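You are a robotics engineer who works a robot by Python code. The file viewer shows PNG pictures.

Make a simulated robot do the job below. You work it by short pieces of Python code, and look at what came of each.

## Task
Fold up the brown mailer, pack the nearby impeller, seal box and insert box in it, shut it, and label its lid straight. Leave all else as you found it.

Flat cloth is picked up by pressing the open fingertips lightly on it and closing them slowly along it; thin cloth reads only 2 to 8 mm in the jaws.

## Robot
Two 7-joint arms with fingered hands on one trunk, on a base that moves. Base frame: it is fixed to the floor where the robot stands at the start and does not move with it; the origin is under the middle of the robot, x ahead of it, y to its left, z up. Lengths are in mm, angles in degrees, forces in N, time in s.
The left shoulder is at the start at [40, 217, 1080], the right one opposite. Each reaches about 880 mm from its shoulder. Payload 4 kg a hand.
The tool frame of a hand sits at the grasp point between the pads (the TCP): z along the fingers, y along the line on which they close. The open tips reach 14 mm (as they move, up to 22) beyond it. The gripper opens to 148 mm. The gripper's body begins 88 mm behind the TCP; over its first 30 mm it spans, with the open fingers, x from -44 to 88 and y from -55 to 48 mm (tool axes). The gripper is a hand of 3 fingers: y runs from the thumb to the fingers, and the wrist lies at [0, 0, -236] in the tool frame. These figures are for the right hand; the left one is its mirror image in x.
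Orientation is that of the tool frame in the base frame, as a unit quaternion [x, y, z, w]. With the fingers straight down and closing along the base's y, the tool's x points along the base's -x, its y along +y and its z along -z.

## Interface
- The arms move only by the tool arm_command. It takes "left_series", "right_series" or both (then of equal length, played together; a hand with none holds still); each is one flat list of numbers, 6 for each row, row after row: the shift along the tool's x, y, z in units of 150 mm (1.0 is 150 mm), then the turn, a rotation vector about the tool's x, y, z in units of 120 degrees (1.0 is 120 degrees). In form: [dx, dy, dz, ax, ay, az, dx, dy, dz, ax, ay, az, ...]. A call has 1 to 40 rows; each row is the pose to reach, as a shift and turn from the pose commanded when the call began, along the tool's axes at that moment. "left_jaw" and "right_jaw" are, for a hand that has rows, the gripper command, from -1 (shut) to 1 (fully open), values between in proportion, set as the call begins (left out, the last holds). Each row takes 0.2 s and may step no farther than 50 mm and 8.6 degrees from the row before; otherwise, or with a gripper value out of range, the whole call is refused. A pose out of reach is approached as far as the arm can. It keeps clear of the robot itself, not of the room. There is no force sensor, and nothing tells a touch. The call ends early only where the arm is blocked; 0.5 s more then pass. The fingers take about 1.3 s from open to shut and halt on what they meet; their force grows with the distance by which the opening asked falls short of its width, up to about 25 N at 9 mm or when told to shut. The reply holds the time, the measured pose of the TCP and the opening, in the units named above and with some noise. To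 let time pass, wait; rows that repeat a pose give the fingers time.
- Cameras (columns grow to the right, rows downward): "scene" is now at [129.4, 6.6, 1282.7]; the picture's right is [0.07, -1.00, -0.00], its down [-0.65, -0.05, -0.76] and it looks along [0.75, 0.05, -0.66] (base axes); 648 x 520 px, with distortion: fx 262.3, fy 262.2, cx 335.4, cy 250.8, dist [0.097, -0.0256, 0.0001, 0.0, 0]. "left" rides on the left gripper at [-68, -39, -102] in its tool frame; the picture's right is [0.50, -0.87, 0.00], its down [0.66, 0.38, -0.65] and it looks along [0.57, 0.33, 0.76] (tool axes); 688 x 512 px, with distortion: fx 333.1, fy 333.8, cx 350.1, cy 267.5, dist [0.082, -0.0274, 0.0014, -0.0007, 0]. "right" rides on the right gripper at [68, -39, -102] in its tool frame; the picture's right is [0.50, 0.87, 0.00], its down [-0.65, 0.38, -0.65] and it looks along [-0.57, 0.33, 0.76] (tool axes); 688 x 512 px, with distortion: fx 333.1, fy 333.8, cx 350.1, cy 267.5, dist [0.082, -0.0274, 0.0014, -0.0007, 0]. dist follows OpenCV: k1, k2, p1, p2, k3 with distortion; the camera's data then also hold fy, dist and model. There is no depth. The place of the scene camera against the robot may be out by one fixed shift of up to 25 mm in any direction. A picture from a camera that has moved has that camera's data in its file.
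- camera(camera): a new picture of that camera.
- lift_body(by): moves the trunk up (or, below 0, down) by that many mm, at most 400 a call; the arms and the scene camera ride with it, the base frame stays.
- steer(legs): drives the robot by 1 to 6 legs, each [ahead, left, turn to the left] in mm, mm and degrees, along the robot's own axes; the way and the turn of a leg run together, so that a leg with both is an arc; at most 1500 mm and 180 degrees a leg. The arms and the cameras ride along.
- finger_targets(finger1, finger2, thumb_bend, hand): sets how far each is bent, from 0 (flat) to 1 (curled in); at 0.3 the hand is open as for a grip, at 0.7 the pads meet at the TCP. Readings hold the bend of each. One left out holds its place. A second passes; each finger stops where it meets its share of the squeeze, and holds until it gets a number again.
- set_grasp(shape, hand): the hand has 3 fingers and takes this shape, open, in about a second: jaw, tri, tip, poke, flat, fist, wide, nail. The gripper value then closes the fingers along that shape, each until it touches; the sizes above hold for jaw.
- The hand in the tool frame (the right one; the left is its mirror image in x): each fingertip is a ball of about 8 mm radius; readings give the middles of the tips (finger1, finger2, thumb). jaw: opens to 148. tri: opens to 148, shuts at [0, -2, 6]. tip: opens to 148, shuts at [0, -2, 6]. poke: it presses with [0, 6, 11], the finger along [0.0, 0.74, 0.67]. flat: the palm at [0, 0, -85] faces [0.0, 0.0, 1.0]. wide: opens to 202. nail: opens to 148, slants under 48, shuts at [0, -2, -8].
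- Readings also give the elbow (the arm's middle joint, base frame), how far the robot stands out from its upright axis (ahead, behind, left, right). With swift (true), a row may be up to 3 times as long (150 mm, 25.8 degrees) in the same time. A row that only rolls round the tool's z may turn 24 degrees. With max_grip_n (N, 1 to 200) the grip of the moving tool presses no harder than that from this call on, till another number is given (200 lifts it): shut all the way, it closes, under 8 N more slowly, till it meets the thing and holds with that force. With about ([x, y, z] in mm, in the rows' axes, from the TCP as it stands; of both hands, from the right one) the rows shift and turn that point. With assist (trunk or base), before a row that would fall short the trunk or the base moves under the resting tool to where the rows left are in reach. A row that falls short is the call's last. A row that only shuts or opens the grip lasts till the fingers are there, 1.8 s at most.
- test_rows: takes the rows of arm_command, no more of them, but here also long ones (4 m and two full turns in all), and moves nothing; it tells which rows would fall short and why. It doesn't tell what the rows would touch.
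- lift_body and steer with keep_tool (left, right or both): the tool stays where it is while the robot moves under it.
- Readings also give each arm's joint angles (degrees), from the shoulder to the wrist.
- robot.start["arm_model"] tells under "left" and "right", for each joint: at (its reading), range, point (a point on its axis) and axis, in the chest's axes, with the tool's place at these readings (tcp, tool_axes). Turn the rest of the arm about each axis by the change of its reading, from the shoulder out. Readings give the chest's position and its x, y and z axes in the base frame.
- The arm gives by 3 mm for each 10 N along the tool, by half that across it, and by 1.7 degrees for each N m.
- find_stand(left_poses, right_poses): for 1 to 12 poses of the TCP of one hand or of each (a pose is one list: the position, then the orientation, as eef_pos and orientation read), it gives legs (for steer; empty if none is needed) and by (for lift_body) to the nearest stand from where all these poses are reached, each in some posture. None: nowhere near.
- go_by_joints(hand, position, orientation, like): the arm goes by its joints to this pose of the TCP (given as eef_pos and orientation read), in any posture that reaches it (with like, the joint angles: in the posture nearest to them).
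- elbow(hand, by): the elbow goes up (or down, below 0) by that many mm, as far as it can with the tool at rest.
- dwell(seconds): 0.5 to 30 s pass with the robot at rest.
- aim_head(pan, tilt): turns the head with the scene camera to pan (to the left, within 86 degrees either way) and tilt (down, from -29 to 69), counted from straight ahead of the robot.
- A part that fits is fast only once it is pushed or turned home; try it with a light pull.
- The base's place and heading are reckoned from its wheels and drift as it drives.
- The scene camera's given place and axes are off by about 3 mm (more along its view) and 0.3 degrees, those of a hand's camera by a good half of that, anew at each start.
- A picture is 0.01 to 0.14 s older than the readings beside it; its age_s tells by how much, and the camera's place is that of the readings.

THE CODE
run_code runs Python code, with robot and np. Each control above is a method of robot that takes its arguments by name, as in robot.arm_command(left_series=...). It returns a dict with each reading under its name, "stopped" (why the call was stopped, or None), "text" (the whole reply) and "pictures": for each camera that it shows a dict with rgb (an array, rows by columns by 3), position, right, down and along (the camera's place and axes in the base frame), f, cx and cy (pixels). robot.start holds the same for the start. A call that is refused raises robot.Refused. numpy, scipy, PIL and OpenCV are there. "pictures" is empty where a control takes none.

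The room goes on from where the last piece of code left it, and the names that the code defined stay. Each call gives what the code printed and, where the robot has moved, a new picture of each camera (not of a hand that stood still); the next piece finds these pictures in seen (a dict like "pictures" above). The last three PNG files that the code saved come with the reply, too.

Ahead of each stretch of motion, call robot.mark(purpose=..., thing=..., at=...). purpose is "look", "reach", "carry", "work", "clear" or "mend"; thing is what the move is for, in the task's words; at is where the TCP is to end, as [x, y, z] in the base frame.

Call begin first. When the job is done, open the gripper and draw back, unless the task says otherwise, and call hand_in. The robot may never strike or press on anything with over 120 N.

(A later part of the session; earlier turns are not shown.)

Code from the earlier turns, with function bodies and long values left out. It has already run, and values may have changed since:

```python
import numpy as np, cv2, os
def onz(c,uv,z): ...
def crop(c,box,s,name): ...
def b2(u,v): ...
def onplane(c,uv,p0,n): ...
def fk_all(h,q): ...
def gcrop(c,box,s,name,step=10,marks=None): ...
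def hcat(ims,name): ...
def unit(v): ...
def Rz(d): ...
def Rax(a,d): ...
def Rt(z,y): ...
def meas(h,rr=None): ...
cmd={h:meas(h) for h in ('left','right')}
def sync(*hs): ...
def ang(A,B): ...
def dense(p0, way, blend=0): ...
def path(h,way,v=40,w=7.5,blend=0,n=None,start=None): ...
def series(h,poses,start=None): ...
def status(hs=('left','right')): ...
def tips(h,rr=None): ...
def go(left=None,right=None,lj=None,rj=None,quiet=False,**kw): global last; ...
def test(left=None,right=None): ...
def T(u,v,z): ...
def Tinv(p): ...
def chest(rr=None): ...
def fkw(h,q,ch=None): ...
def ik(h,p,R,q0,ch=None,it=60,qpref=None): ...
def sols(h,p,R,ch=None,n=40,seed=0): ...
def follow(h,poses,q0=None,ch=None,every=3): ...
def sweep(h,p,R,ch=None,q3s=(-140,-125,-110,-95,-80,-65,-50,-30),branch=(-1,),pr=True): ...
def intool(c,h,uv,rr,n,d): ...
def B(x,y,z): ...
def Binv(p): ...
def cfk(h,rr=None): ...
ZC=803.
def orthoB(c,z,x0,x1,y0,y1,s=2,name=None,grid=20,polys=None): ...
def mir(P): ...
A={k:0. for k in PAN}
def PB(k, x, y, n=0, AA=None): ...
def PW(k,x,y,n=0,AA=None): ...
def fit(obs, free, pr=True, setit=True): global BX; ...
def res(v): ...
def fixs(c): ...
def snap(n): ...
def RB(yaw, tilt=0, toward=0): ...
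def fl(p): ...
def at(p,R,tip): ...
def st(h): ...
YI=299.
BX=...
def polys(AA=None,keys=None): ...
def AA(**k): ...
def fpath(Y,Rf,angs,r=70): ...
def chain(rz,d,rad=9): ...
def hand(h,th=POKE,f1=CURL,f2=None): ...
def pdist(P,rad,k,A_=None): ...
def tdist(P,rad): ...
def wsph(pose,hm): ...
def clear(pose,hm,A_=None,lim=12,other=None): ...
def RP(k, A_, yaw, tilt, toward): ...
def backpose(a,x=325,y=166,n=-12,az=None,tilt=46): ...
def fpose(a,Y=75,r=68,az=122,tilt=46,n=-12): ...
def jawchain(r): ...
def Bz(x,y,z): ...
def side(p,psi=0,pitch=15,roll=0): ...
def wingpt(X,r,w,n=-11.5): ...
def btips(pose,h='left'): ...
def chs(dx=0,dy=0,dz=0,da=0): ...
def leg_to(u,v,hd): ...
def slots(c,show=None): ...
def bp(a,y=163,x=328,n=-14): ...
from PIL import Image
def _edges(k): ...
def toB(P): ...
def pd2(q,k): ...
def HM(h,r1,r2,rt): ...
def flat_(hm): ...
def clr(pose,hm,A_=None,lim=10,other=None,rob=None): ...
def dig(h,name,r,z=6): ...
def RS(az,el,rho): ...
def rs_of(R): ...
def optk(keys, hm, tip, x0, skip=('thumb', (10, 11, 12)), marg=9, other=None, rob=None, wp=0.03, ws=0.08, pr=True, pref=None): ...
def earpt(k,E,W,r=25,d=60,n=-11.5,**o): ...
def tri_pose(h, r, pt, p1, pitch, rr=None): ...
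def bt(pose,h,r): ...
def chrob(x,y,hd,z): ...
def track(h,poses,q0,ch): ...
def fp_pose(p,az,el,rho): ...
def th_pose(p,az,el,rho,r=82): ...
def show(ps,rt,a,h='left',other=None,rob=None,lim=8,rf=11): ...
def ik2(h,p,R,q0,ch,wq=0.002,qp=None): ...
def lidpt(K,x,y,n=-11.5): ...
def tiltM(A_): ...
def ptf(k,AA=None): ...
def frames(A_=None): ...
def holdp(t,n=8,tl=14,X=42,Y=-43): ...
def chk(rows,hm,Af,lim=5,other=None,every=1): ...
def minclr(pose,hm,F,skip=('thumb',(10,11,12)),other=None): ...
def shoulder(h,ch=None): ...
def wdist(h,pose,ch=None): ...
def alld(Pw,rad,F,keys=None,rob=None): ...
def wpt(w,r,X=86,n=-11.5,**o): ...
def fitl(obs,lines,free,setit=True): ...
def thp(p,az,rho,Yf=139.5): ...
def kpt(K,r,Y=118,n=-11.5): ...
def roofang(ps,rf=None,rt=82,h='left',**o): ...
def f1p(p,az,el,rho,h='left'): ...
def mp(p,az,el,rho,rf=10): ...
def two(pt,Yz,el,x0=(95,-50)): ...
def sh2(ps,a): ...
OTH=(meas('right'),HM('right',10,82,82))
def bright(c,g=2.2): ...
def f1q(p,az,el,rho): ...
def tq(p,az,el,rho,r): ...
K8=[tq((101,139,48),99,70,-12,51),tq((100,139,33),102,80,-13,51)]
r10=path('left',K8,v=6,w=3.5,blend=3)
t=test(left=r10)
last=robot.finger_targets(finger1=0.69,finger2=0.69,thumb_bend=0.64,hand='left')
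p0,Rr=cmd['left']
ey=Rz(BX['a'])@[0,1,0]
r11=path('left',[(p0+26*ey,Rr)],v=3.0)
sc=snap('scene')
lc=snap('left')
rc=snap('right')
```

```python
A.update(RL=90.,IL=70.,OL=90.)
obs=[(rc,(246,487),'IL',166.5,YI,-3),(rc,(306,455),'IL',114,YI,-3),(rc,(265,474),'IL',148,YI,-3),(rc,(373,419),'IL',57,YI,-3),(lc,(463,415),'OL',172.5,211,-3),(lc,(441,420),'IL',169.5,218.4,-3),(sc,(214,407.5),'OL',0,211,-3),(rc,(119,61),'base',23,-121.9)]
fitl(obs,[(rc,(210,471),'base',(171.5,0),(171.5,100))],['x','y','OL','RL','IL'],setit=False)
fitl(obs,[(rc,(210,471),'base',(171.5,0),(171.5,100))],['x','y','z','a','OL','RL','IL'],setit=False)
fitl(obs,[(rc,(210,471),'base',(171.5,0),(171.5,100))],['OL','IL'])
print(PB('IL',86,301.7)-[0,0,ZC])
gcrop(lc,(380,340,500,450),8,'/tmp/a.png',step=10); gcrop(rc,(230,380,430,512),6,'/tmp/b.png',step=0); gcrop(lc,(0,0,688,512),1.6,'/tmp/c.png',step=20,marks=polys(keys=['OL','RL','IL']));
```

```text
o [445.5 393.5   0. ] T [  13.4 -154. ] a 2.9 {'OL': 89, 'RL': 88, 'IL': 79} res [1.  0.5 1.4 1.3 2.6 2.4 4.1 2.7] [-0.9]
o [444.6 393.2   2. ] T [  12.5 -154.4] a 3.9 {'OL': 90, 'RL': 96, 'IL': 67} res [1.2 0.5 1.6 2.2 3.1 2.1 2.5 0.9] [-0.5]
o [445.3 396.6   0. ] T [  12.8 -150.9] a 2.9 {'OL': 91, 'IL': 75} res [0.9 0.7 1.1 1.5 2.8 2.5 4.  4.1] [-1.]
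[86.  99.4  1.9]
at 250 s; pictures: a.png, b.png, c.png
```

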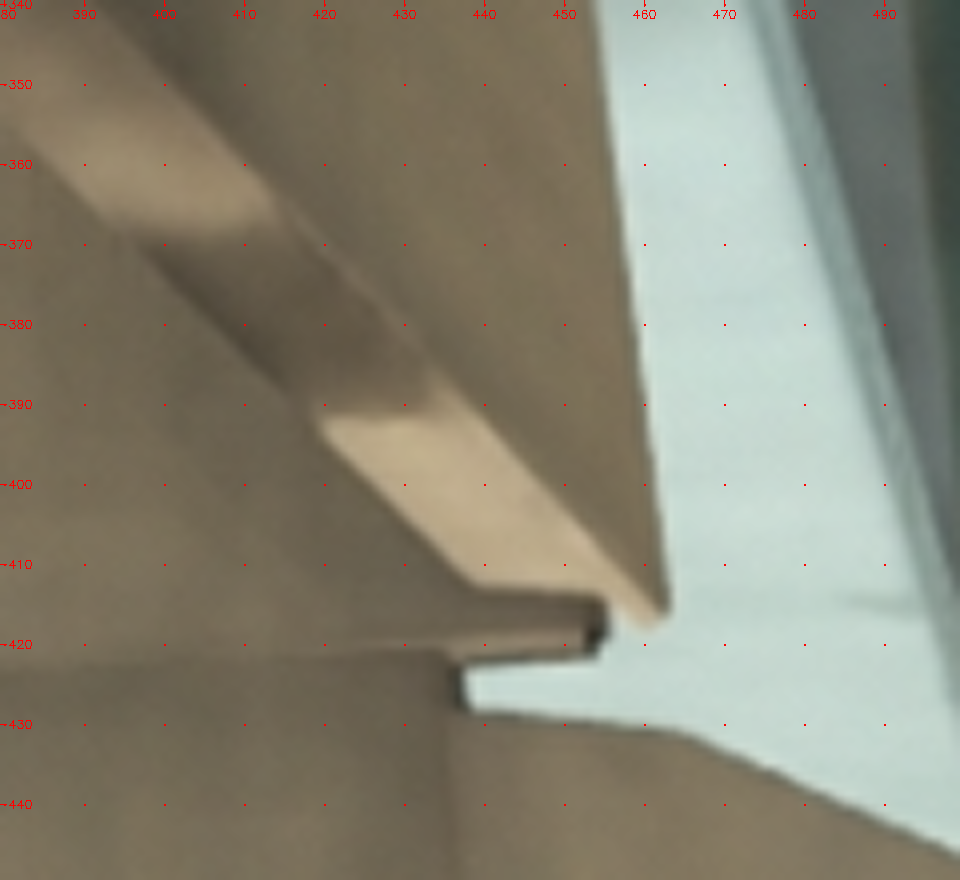

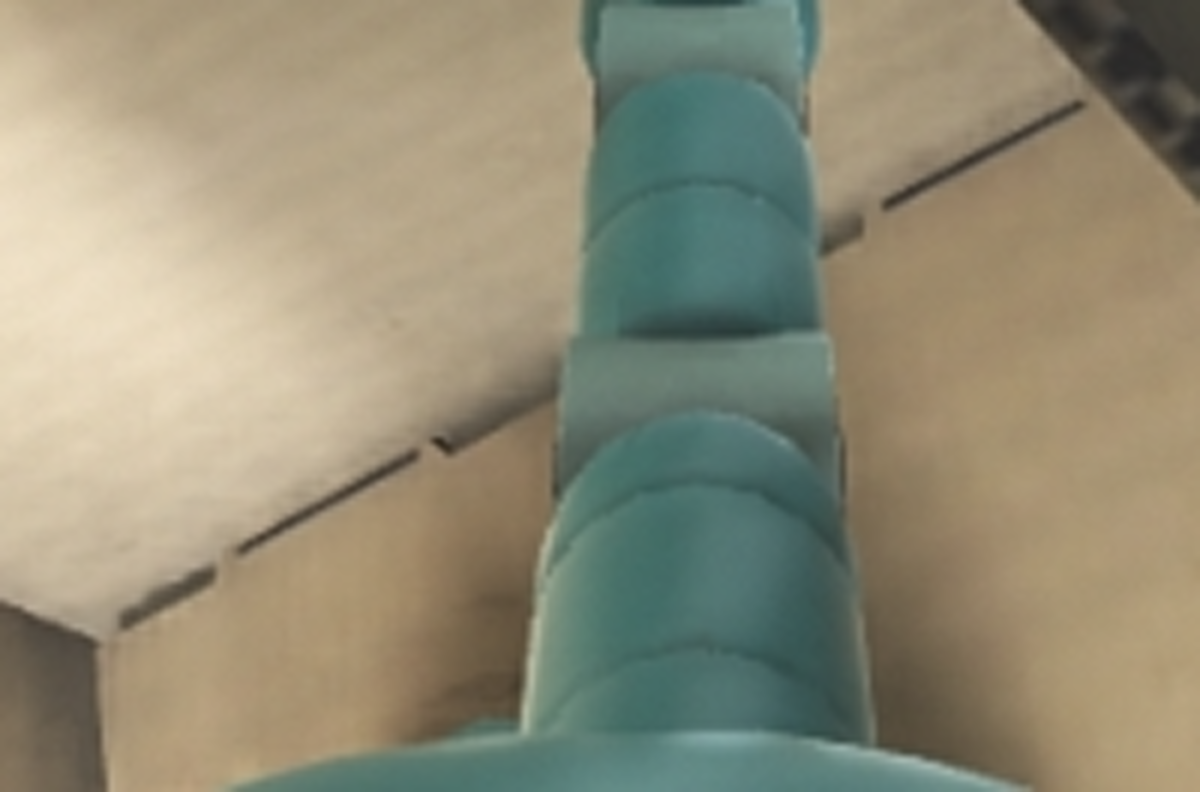

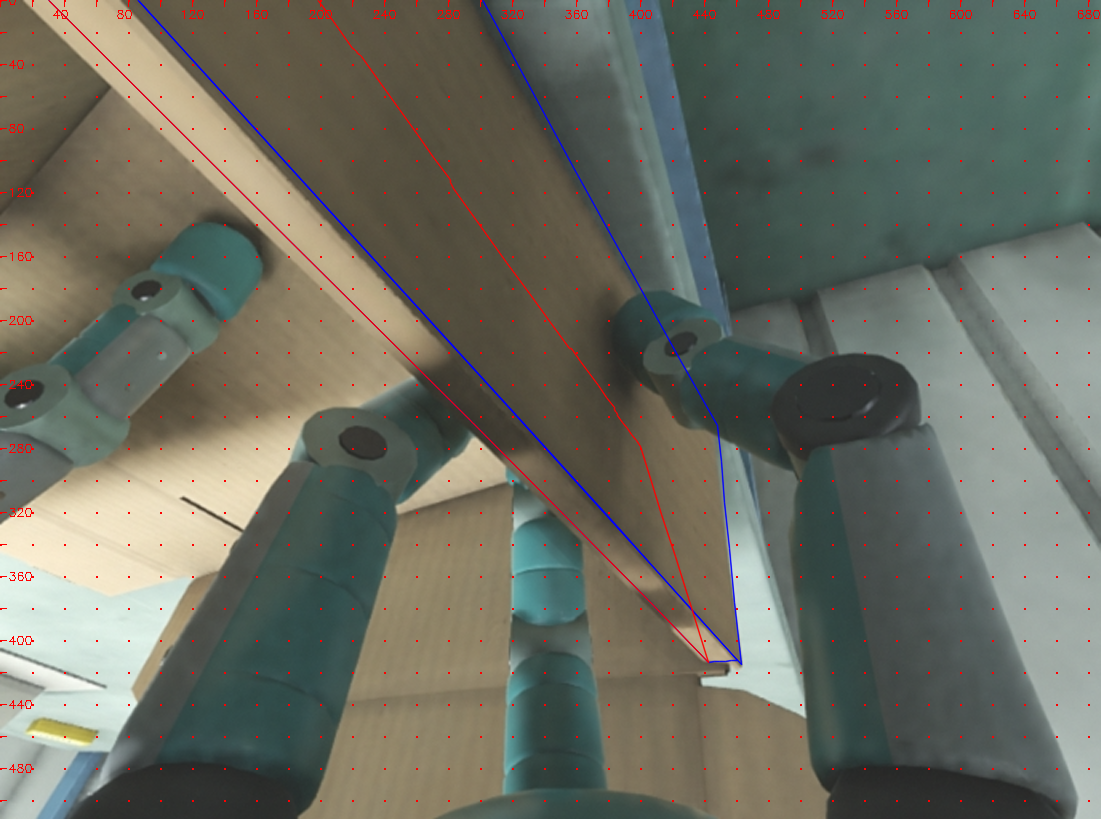

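```python
last=robot.finger_targets(finger1=0.78,finger2=0.78,thumb_bend=0.70,hand='left'); st('left'); print(last['left_bend']); status(['left'])
rc=snap('right'); lc=snap('left'); gcrop(rc,(230,380,430,512),5,'/tmp/b.png',step=0);
```

```text
box tips [[92.4, 101.5, 39.3], [106.3, 102.4, 41.1], [99.1, 134.3, 31.4]] tool [[-5.8, 11.5, 8.1], [8.1, 10.6, 6.8], [0.0, -22.3, 10.8]]
[0.68, 0.67, 0.67]
left pos [537.5 515.5 848.7] err [-0.5 -1.7 -1.8] rot err 0.5 w 18.6 q [  73.6   38.2  -80.7  123.8 -137.6  105.4  148.9] elb [ 495.3  831.8 1062.6]
    tips [[532.4, 502.6, 842.3], [546.2, 504.2, 844.1], [537.4, 535.8, 834.4]] bend [0.68, 0.67, 0.67]
clock 251.1 stopped None chest [118.0, 451.5, 1139.1]
at 251 s; pictures: scene, left, b.png
```

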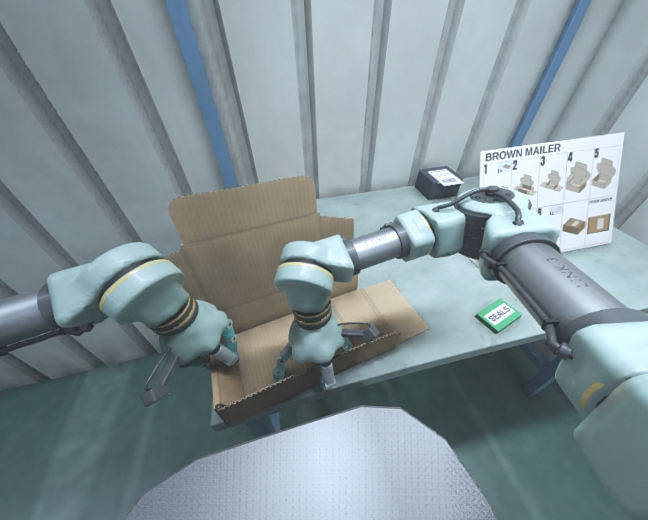

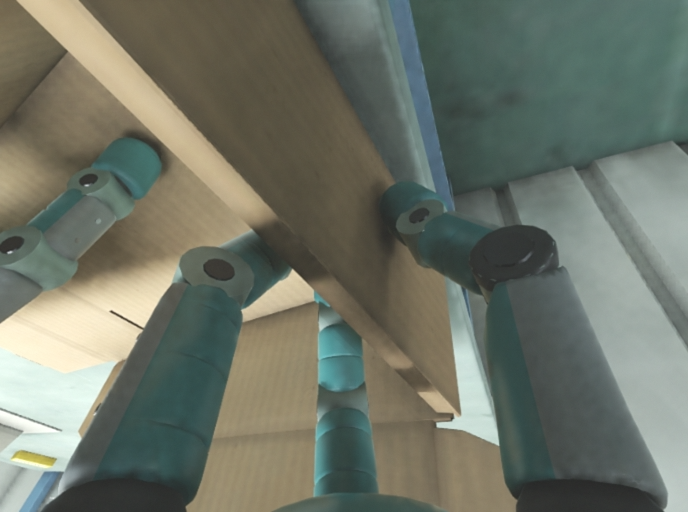

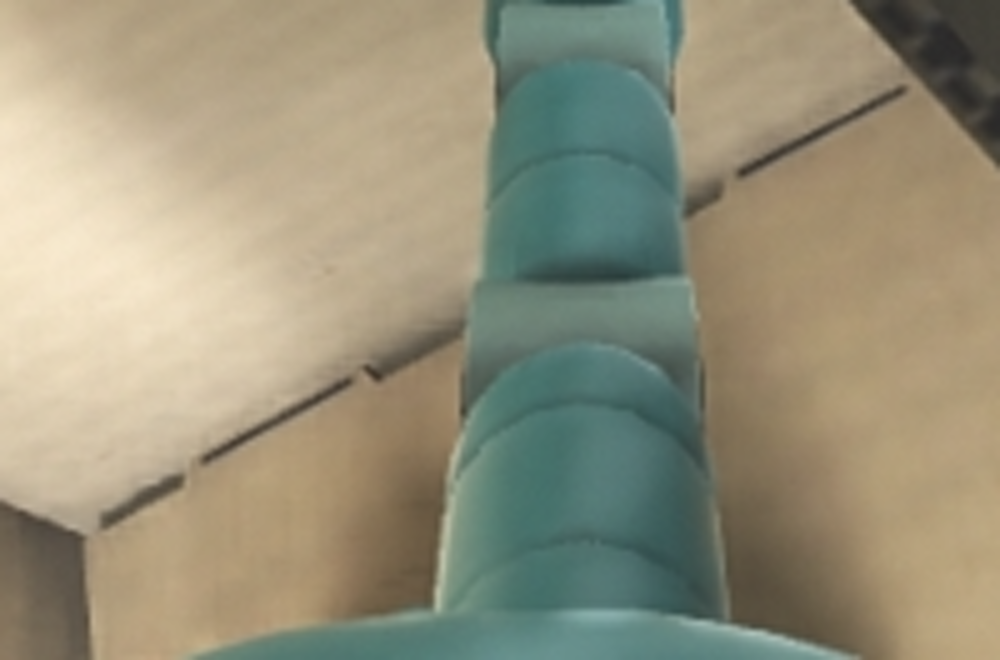

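```python
pc=toB(cmd['left'][0]); print(pc,rs_of(cmd['left'][1]))
Rn=RS(102,85,-13); tip=np.array([0,-8,8.]); pm=toB(cmd['left'][0]+cmd['left'][1]@tip); print(pm)
lo=at(Bz(pm[0],pm[1]-2,13.5),Rn,tip); up=at(Bz(pm[0],pm[1]+1,16.5),Rn,tip)
show(lo,25,A,other=OTH,rf=20)
r12=path('left',[lo],v=5,w=3); r12+=[lo]+path('left',[up],v=1.5,start=lo)
t=test(left=r12)
if 'every row' in t['text']:
    go(left=r12); st('left'); st('right')
    rc=snap('right'); lc=snap('left'); gcrop(rc,(230,380,430,512),5,'/tmp/b.png',step=0);
```

```text
[ 98.7 115.8  47.5] [102.  80. -13.]
[ 99.2 122.3  38.3]
[102.  85. -13.] f1 [82, 103, 17] f2 [116, 102, 17] th [99, 137, 14] | thumb12-KL 4, thumb12-OL -2, f111-IL -9, f211-IL -8
every row is in reach
left fingertips at the last pose, as now bent (base frame): [[532.0, 506.0, 819.0], [546.0, 507.0, 820.0], [537.0, 539.0, 814.0]]
left pos [539.9 513.2 838.3] err [ 1.7 -4.3 10.2] rot err 0.9 w 21.0 q [  74.8   35.2  -83.7  120.5 -138.7  108.   148. ] elb [ 505.1  813.2 1059.6]
    tips [[535.8, 501.2, 832.4], [546.7, 501.0, 833.1], [539.3, 535.4, 824.7]] bend [0.68, 0.68, 0.67]
clock 253.4 stopped None chest [115.4, 451.2, 1138.7]
   box tips [[95.7, 99.8, 29.4], [106.6, 99.1, 30.1], [100.9, 133.9, 21.7]] tool [[-4.7, 11.3, 6.8], [6.2, 11.9, 6.5], [-0.3, -23.4, 11.5]]
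   box tips [[-9.6, -41.9, 18.6], [37.6, 28.9, 7.0], [36.8, -112.7, 6.3]] tool [[5.9, 2.9, 4.1], [-71.8, 39.5, 5.9], [0.2, -82.4, 6.1]]
at 253 s; pictures: scene, left, b.png
```

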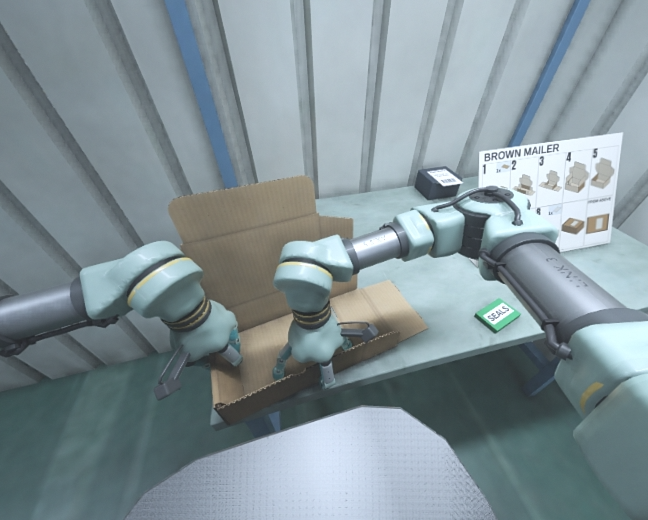

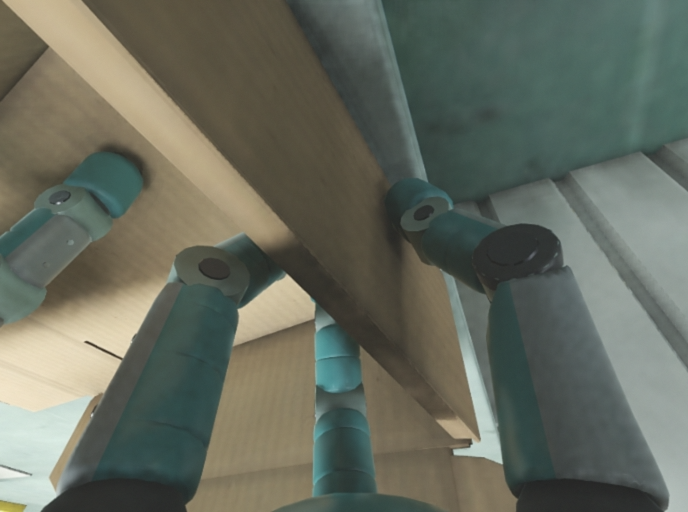

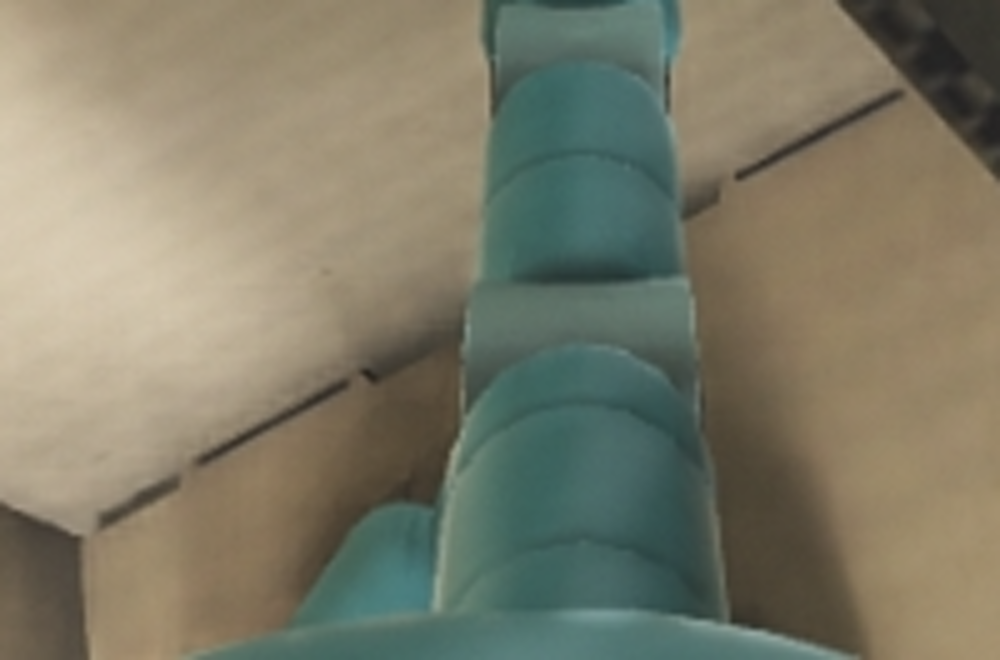

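```python
pm=toB(meas('left')[0]+meas('left')[1]@np.array([0,-23.4,11.5])); print(pm)
tt=np.array([0,-23.4,11.5])
w1=at(Bz(pm[0]-1,pm[1]+2,pm[2]+2),RS(102,84,-13),tt); w2=at(Bz(pm[0]-1,pm[1]+3,pm[2]+5),RS(102,74,-13),tt)
r13=path('left',[w1],v=5)+path('left',[w2],v=2,w=2,start=w1)
go(left=r13); st('left'); st('right')
rc=snap('right'); lc=snap('left'); gcrop(rc,(230,380,430,512),5,'/tmp/b.png',step=0);
```

```text
[101.2 133.9  21.7]
left pos [538.  517.9 841.5] err [-0.1 -1.  -5.5] rot err 0.7 w 14.3 q [  68.9   42.   -77.1  125.8 -137.9   99.6  148.9] elb [ 477.7  853.6 1040.6]
    tips [[532.8, 507.8, 835.5], [544.5, 508.8, 838.5], [538.0, 535.0, 825.9]] bend [0.69, 0.69, 0.68]
clock 255.5 stopped None chest [119.8, 451.8, 1139.7]
   box tips [[93.1, 106.6, 32.5], [104.8, 107.0, 35.5], [99.6, 133.5, 22.9]] tool [[-6.0, 8.1, 8.0], [5.9, 8.2, 5.7], [-0.2, -20.5, 10.7]]
   box tips [[-9.3, -41.2, 18.7], [38.0, 29.5, 7.1], [37.0, -112.0, 6.2]] tool [[5.9, 2.9, 4.1], [-71.8, 39.5, 5.9], [0.2, -82.4, 6.1]]
at 256 s; pictures: scene, left, b.png
```

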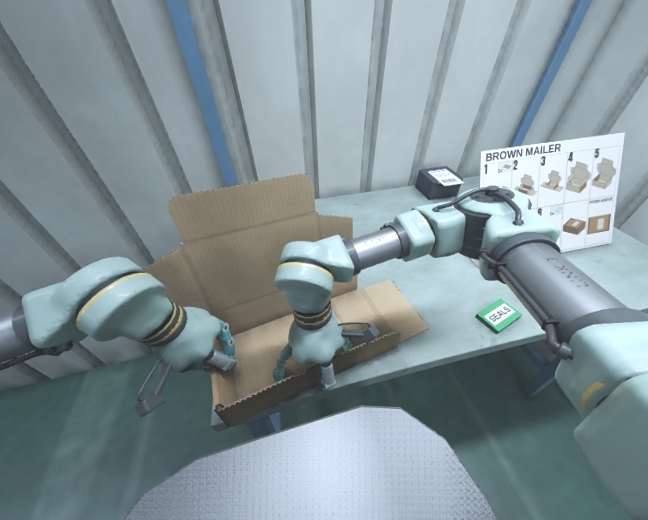

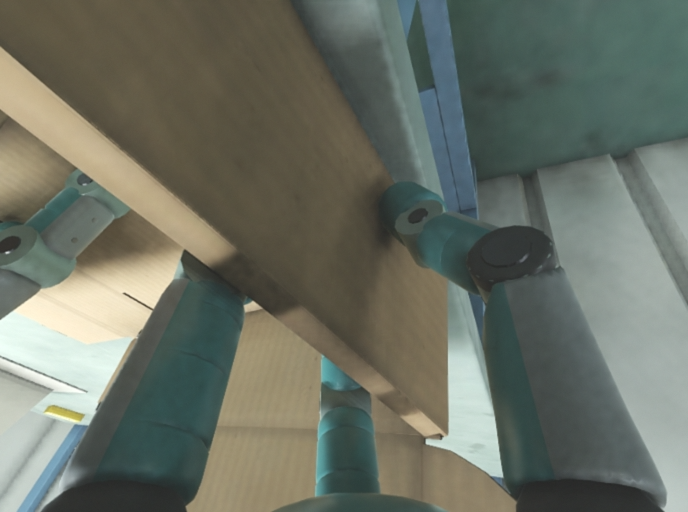

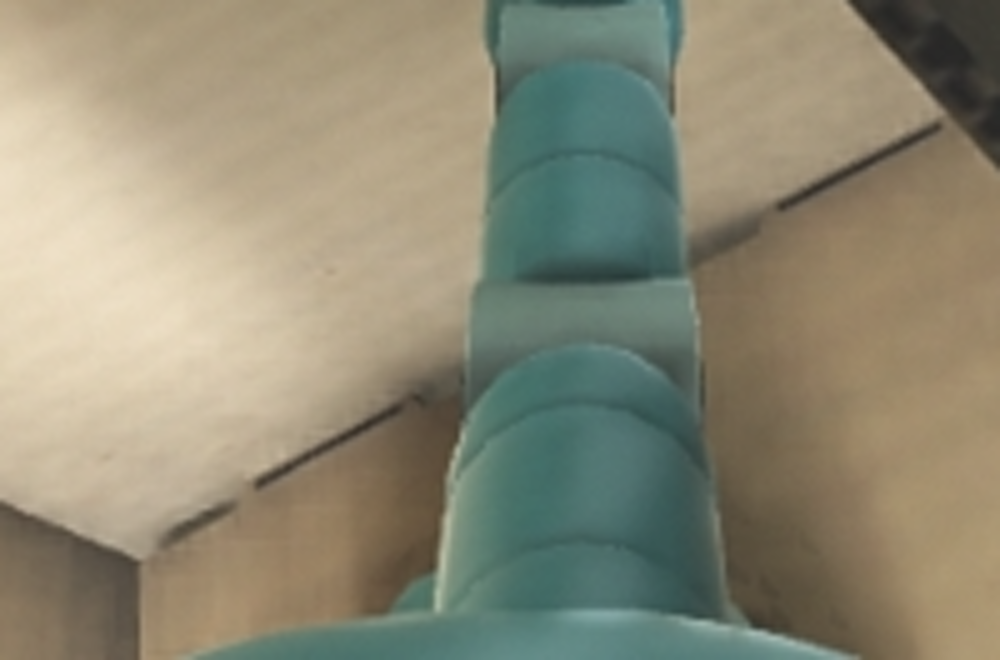

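```python
last=robot.finger_targets(finger1=0.80,finger2=0.80,thumb_bend=0.80,hand='left'); st('left'); print(last['left_bend'],last['left_gripper_width'])
p0,Rr=cmd['left']
go(left=path('left',[(p0+5*ey,Rr)],v=1.3)); st('left'); st('right')
rc=snap('right'); lc=snap('left'); gcrop(rc,(230,380,430,512),5,'/tmp/b.png',step=0);
```

```text
box tips [[94.3, 108.6, 33.9], [106.9, 109.2, 35.6], [101.8, 135.1, 25.5]] tool [[-6.0, 9.1, 6.8], [6.6, 8.7, 5.8], [0.8, -18.8, 8.5]]
[0.68, 0.69, 0.68] 13.2
left pos [538.1 522.9 841.4] err [ 0.2 -1.  -5.6] rot err 0.6 w 11.1 q [  68.6   42.8  -77.   126.1 -137.7   99.3  148.6] elb [ 472.9  856.1 1039.5]
    tips [[532.9, 512.1, 836.8], [545.3, 513.3, 838.5], [538.3, 536.0, 829.3]] bend [0.68, 0.69, 0.68]
clock 257.6 stopped None chest [119.7, 451.7, 1139.7]
   box tips [[93.3, 110.9, 33.8], [105.8, 111.5, 35.5], [99.9, 134.5, 26.3]] tool [[-6.0, 9.1, 6.8], [6.6, 8.7, 5.8], [0.0, -15.8, 8.3]]
   box tips [[-8.6, -42.3, 18.8], [37.6, 30.1, 7.0], [37.8, -113.0, 6.3]] tool [[5.9, 2.9, 4.1], [-71.8, 41.3, 6.4], [0.2, -82.4, 6.1]]
at 258 s; pictures: scene, left, b.png
```

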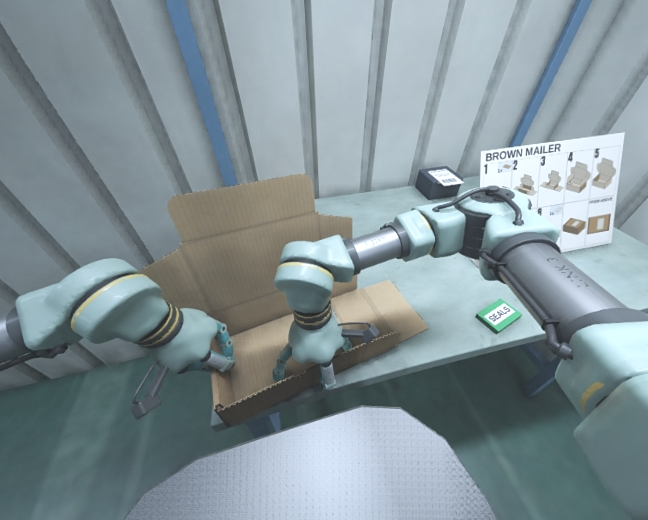

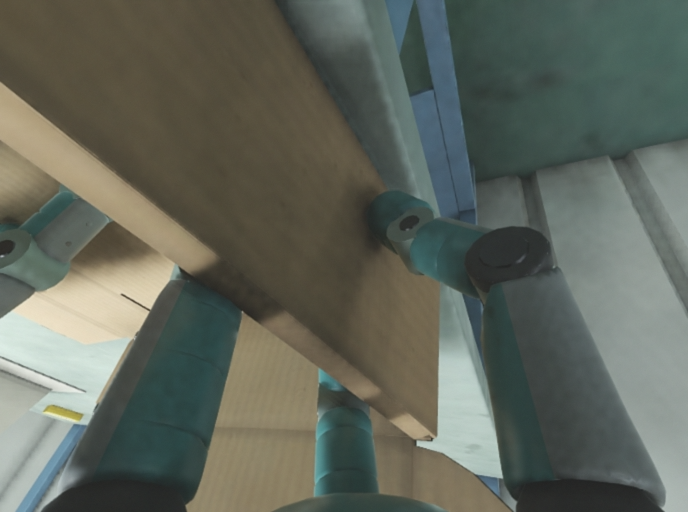

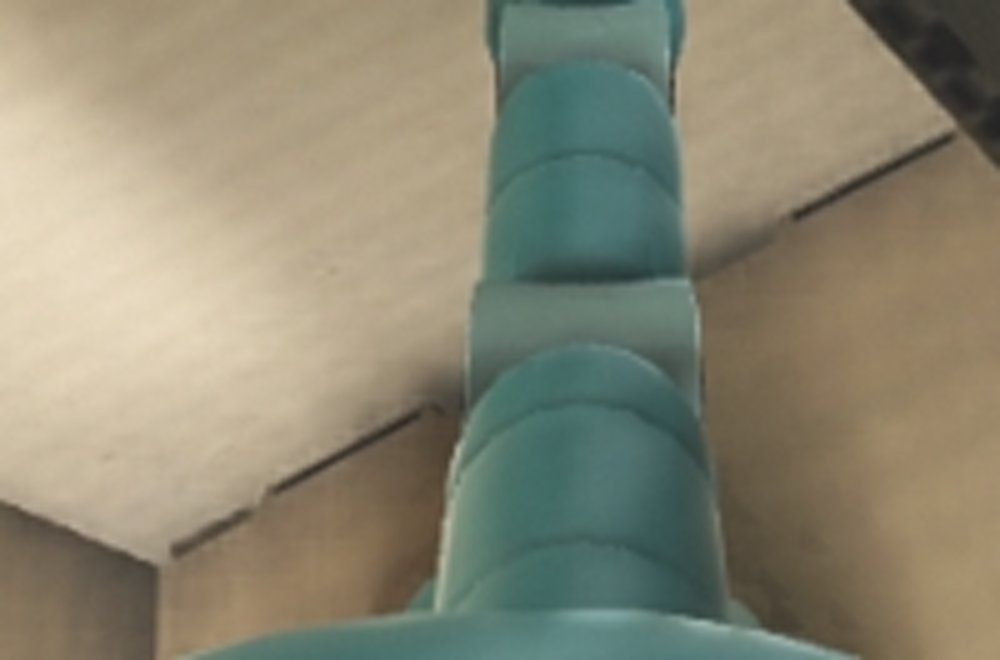

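```python
last=robot.dwell(seconds=1.5); st('left'); print(last['left_bend'],last['left_gripper_width'])
rc=snap('right'); lc=snap('left'); sc=snap('scene')
A.update(RL=85.,IL=92.,OL=90.)
gcrop(rc,(240,395,440,505),6,'/tmp/b.png',step=10); gcrop(rc,(0,20,200,160),5,'/tmp/a.png',step=10,marks=polys(keys=['base']));
```

```text
box tips [[93.3, 111.4, 33.7], [105.9, 112.0, 35.3], [100.0, 135.1, 26.3]] tool [[-6.0, 9.1, 6.8], [6.6, 8.7, 5.8], [0.0, -15.8, 8.3]]
[0.68, 0.69, 0.68] 10.6
at 259 s; pictures: scene, b.png, a.png
```

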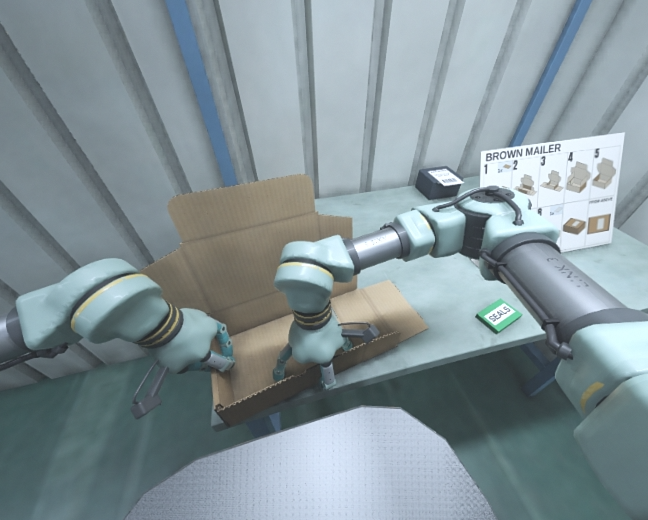

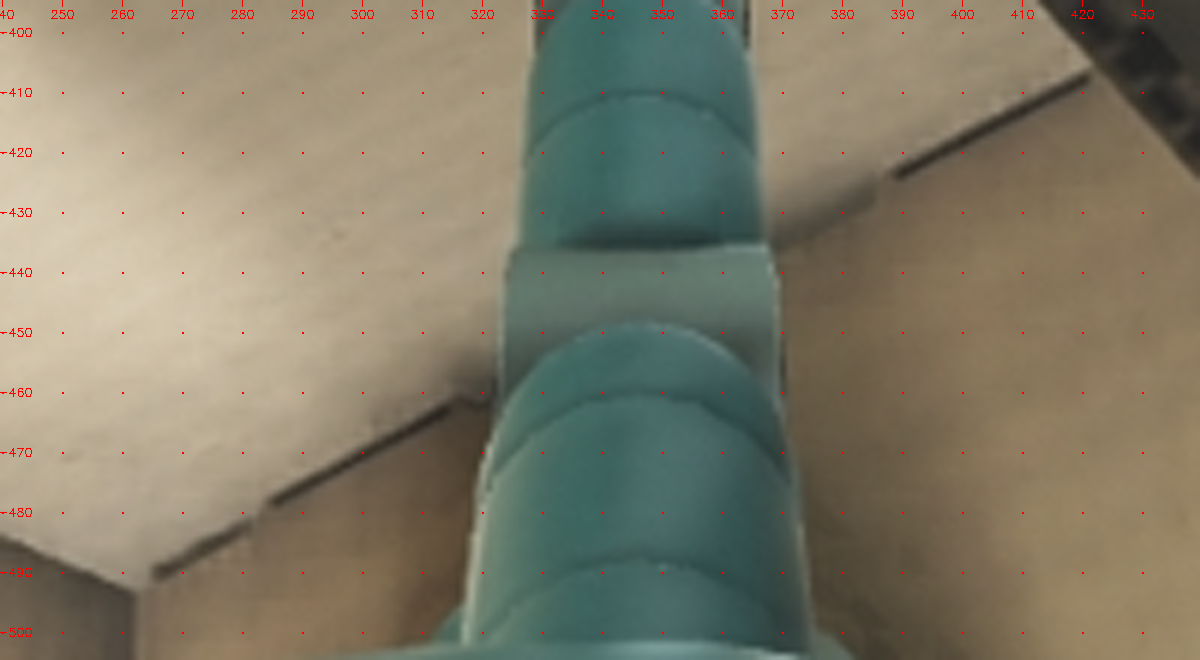

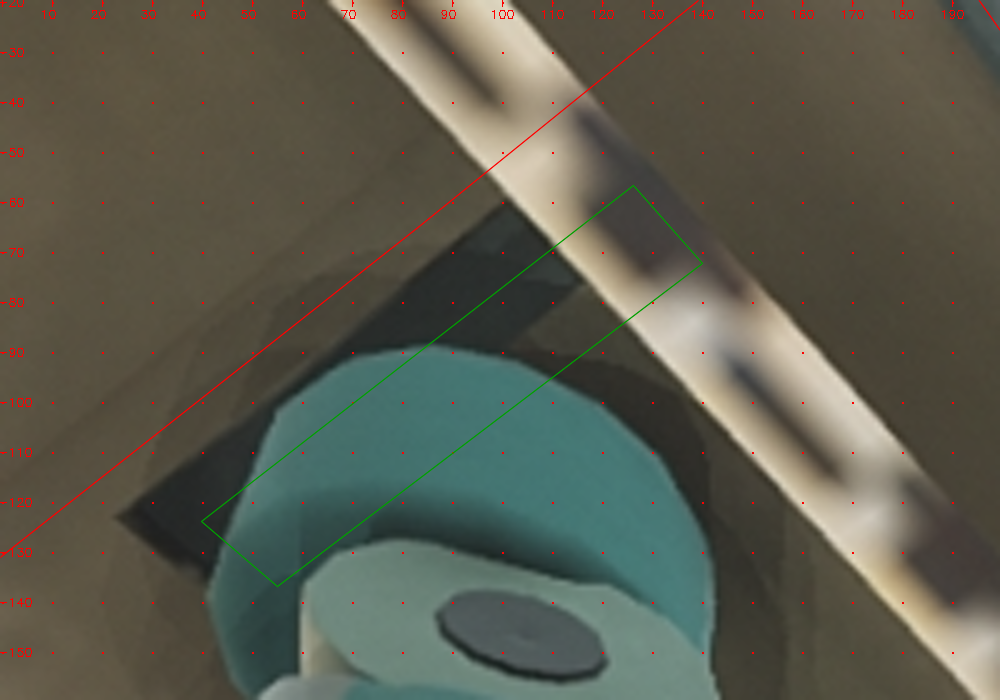

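```python
def bxy(c,uv,z=0): return np.round(toB(onz(c,uv,ZC+z)),1)
for nm,uv in [('tab back a',(284.5,478)),('tab back b',(314,462.5)),('tab front a',(388.5,423.7)),('tab front b',(421,407.3)),('wall/back hinge',(262.5,493.5)),('hinge',(240,483.5)),('edge',(266,490.5)),('edge',(281,481.5)),('near slot',(23,122)),('old slot',(286.2,480.6)),('old slot',(387.4,428.2))]:
    print(nm,bxy(rc,uv),bxy(rc,uv,2))
gcrop(rc,(255,445,330,505),14,'/tmp/b.png',step=0);
```

```text
tab back a [146.4 119.4   0. ] [143.9 115.9   2. ]
tab back b [119.6 119.4   0. ] [117.5 115.9   2. ]
tab front a [ 54.6 118.8   0. ] [ 53.5 115.3   2. ]
tab front b [ 27.8 118.7   0. ] [ 27.1 115.2   2. ]
wall/back hinge [170.5 124.2   0. ] [167.5 120.6   2. ]
hinge [170.4  98.3   0. ] [167.5  95.1   2. ]
edge [166.1 122.8   0. ] [163.2 119.2   2. ]
edge [151.1 121.4   0. ] [148.5 117.9   2. ]
near slot [  61.2 -126.6    0. ] [  60.  -126.3    2. ]
old slot [147.9 123.7   0. ] [145.4 120.1   2. ]
old slot [ 57.8 123.5   0. ] [ 56.7 119.8   2. ]
at 259 s; pictures: b.png
```

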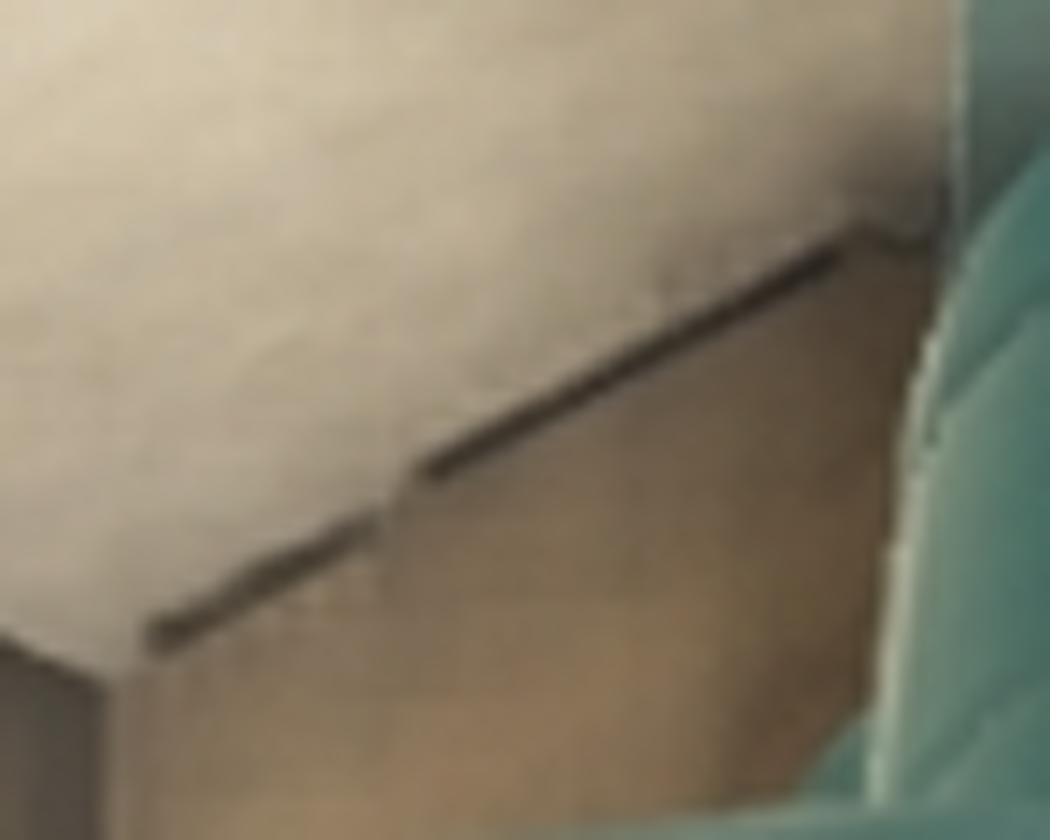

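```python
p0,Rr=cmd['left']
for dz in (-2.5,-5):
    go(left=path('left',[(p0+[0,0,dz],Rr)],v=1.3),quiet=True)
    print(dz,last['left_gripper_width'],meas('left')[0]-cmd['left'][0]); st('left')
rc=snap('right'); lc=snap('left')
gcrop(rc,(240,395,440,505),6,'/tmp/b.png',step=10); gcrop(lc,(360,380,480,470),9,'/tmp/a.png',step=10);
```

```text
-2.5 10.5 [-0.2 -0.5 -2.7]
   box tips [[93.0, 111.4, 34.2], [104.1, 112.3, 36.3], [99.5, 134.9, 27.6]] tool [[-6.0, 9.1, 6.8], [5.3, 8.6, 5.2], [0.0, -15.4, 7.5]]
-5 10.1 [ 0.  -0.6 -0.6]
   box tips [[93.2, 111.3, 33.8], [104.4, 112.2, 35.9], [99.7, 134.8, 27.2]] tool [[-6.0, 9.1, 6.8], [5.3, 8.6, 5.2], [0.0, -15.4, 7.5]]
at 260 s; pictures: scene, b.png, a.png
```

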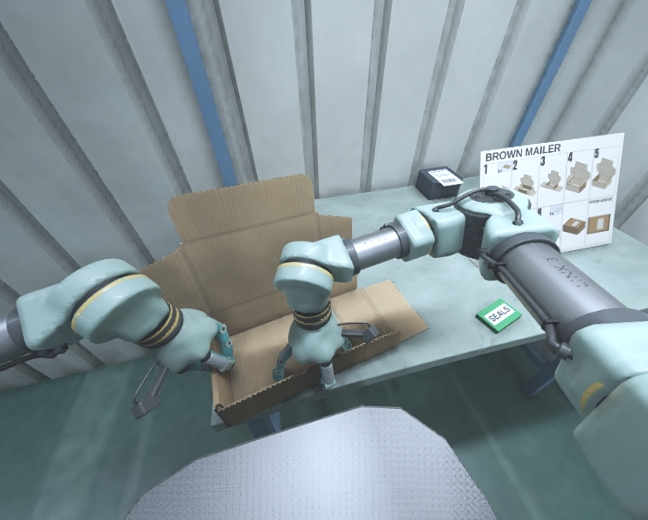

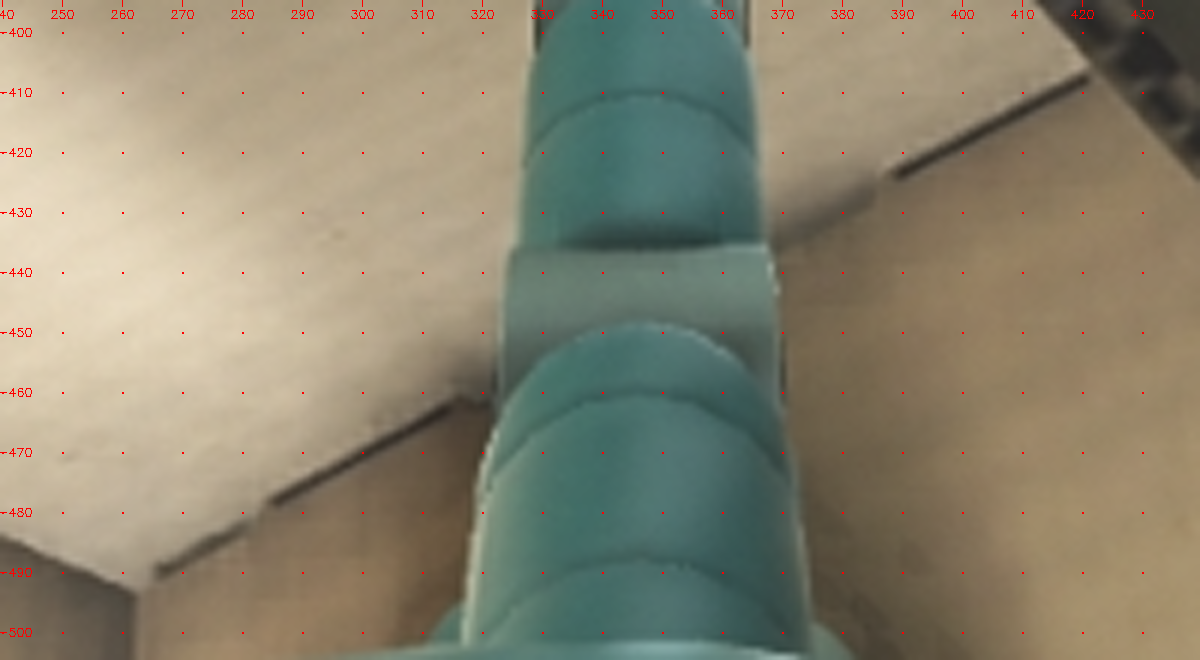

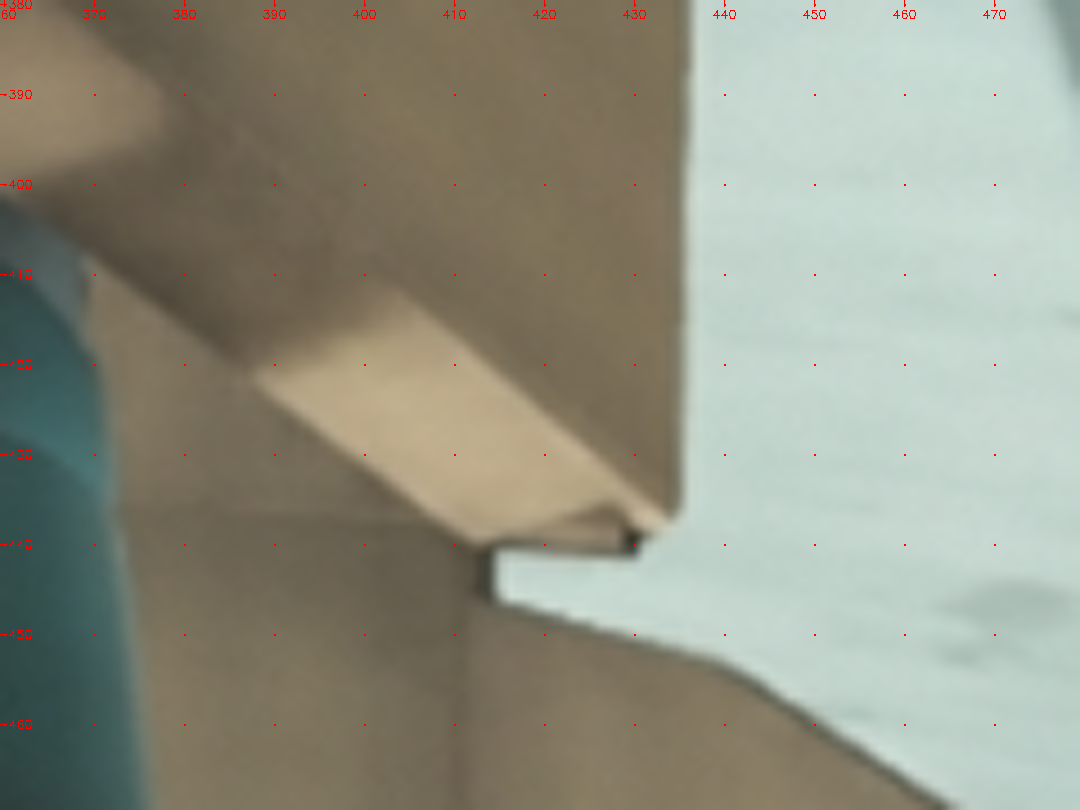

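```python
tipA=np.array([0,0,7.]); pa=toB(meas('left')[0]+meas('left')[1]@tipA); print(pa)
robot.mark(purpose='work',thing='tabs of the left inner wall',at=[float(x) for x in Bz(99,118,18)])
last=robot.finger_targets(finger1=0.67,finger2=0.67,thumb_bend=0.56,hand='left'); st('left')
rc=snap('right'); a=gcrop(rc,(240,395,440,505),5,None,step=10)
w1=at(Bz(pa[0],pa[1]-5,pa[2]-2),RS(102,78,-12),tipA); w2=at(Bz(pa[0],pa[1]-6,13),RS(102,89,-10),tipA); w3=at(Bz(pa[0],pa[1]-3,12),RS(102,90,-10),tipA)
r14=path('left',[w1,w2,w3],v=5,w=4); t=test(left=r14)
if 'every row' in t['text']:
    go(left=r14); st('left')
    rc=snap('right'); b=gcrop(rc,(240,395,440,505),5,None,step=10); Image.fromarray(np.vstack([a,b])).save('/tmp/b.png')
```

```text
[ 99.4 120.   31.7]
   box tips [[92.5, 109.8, 32.7], [107.1, 109.6, 37.9], [99.6, 155.9, 21.9]] tool [[-5.8, 9.3, 8.4], [9.1, 10.6, 4.3], [0.3, -38.1, 7.1]]
every row is in reach
left fingertips at the last pose, as now bent (base frame): [[534.0, 510.0, 812.0], [548.0, 509.0, 815.0], [535.0, 557.0, 813.0]]
left pos [538.  517.3 820.8] err [-0.6 -1.2 -1.2] rot err 0.6 w 27.8 q [  75.1   32.1  -86.8  117.7 -140.7  112.2  149.6] elb [ 512.4  796.  1058.9]
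    tips [[526.9, 508.3, 815.8], [550.0, 510.4, 814.8], [535.3, 551.2, 815.6]] bend [0.67, 0.67, 0.56]
clock 263.6 stopped None chest [118.1, 450.9, 1138.9]
   box tips [[87.2, 107.4, 12.8], [110.3, 108.3, 11.8], [97.7, 149.8, 12.6]] tool [[-11.9, 8.1, 4.9], [11.3, 7.9, 6.1], [0.1, -34.0, 5.3]]
at 264 s; pictures: scene, left, b.png
```

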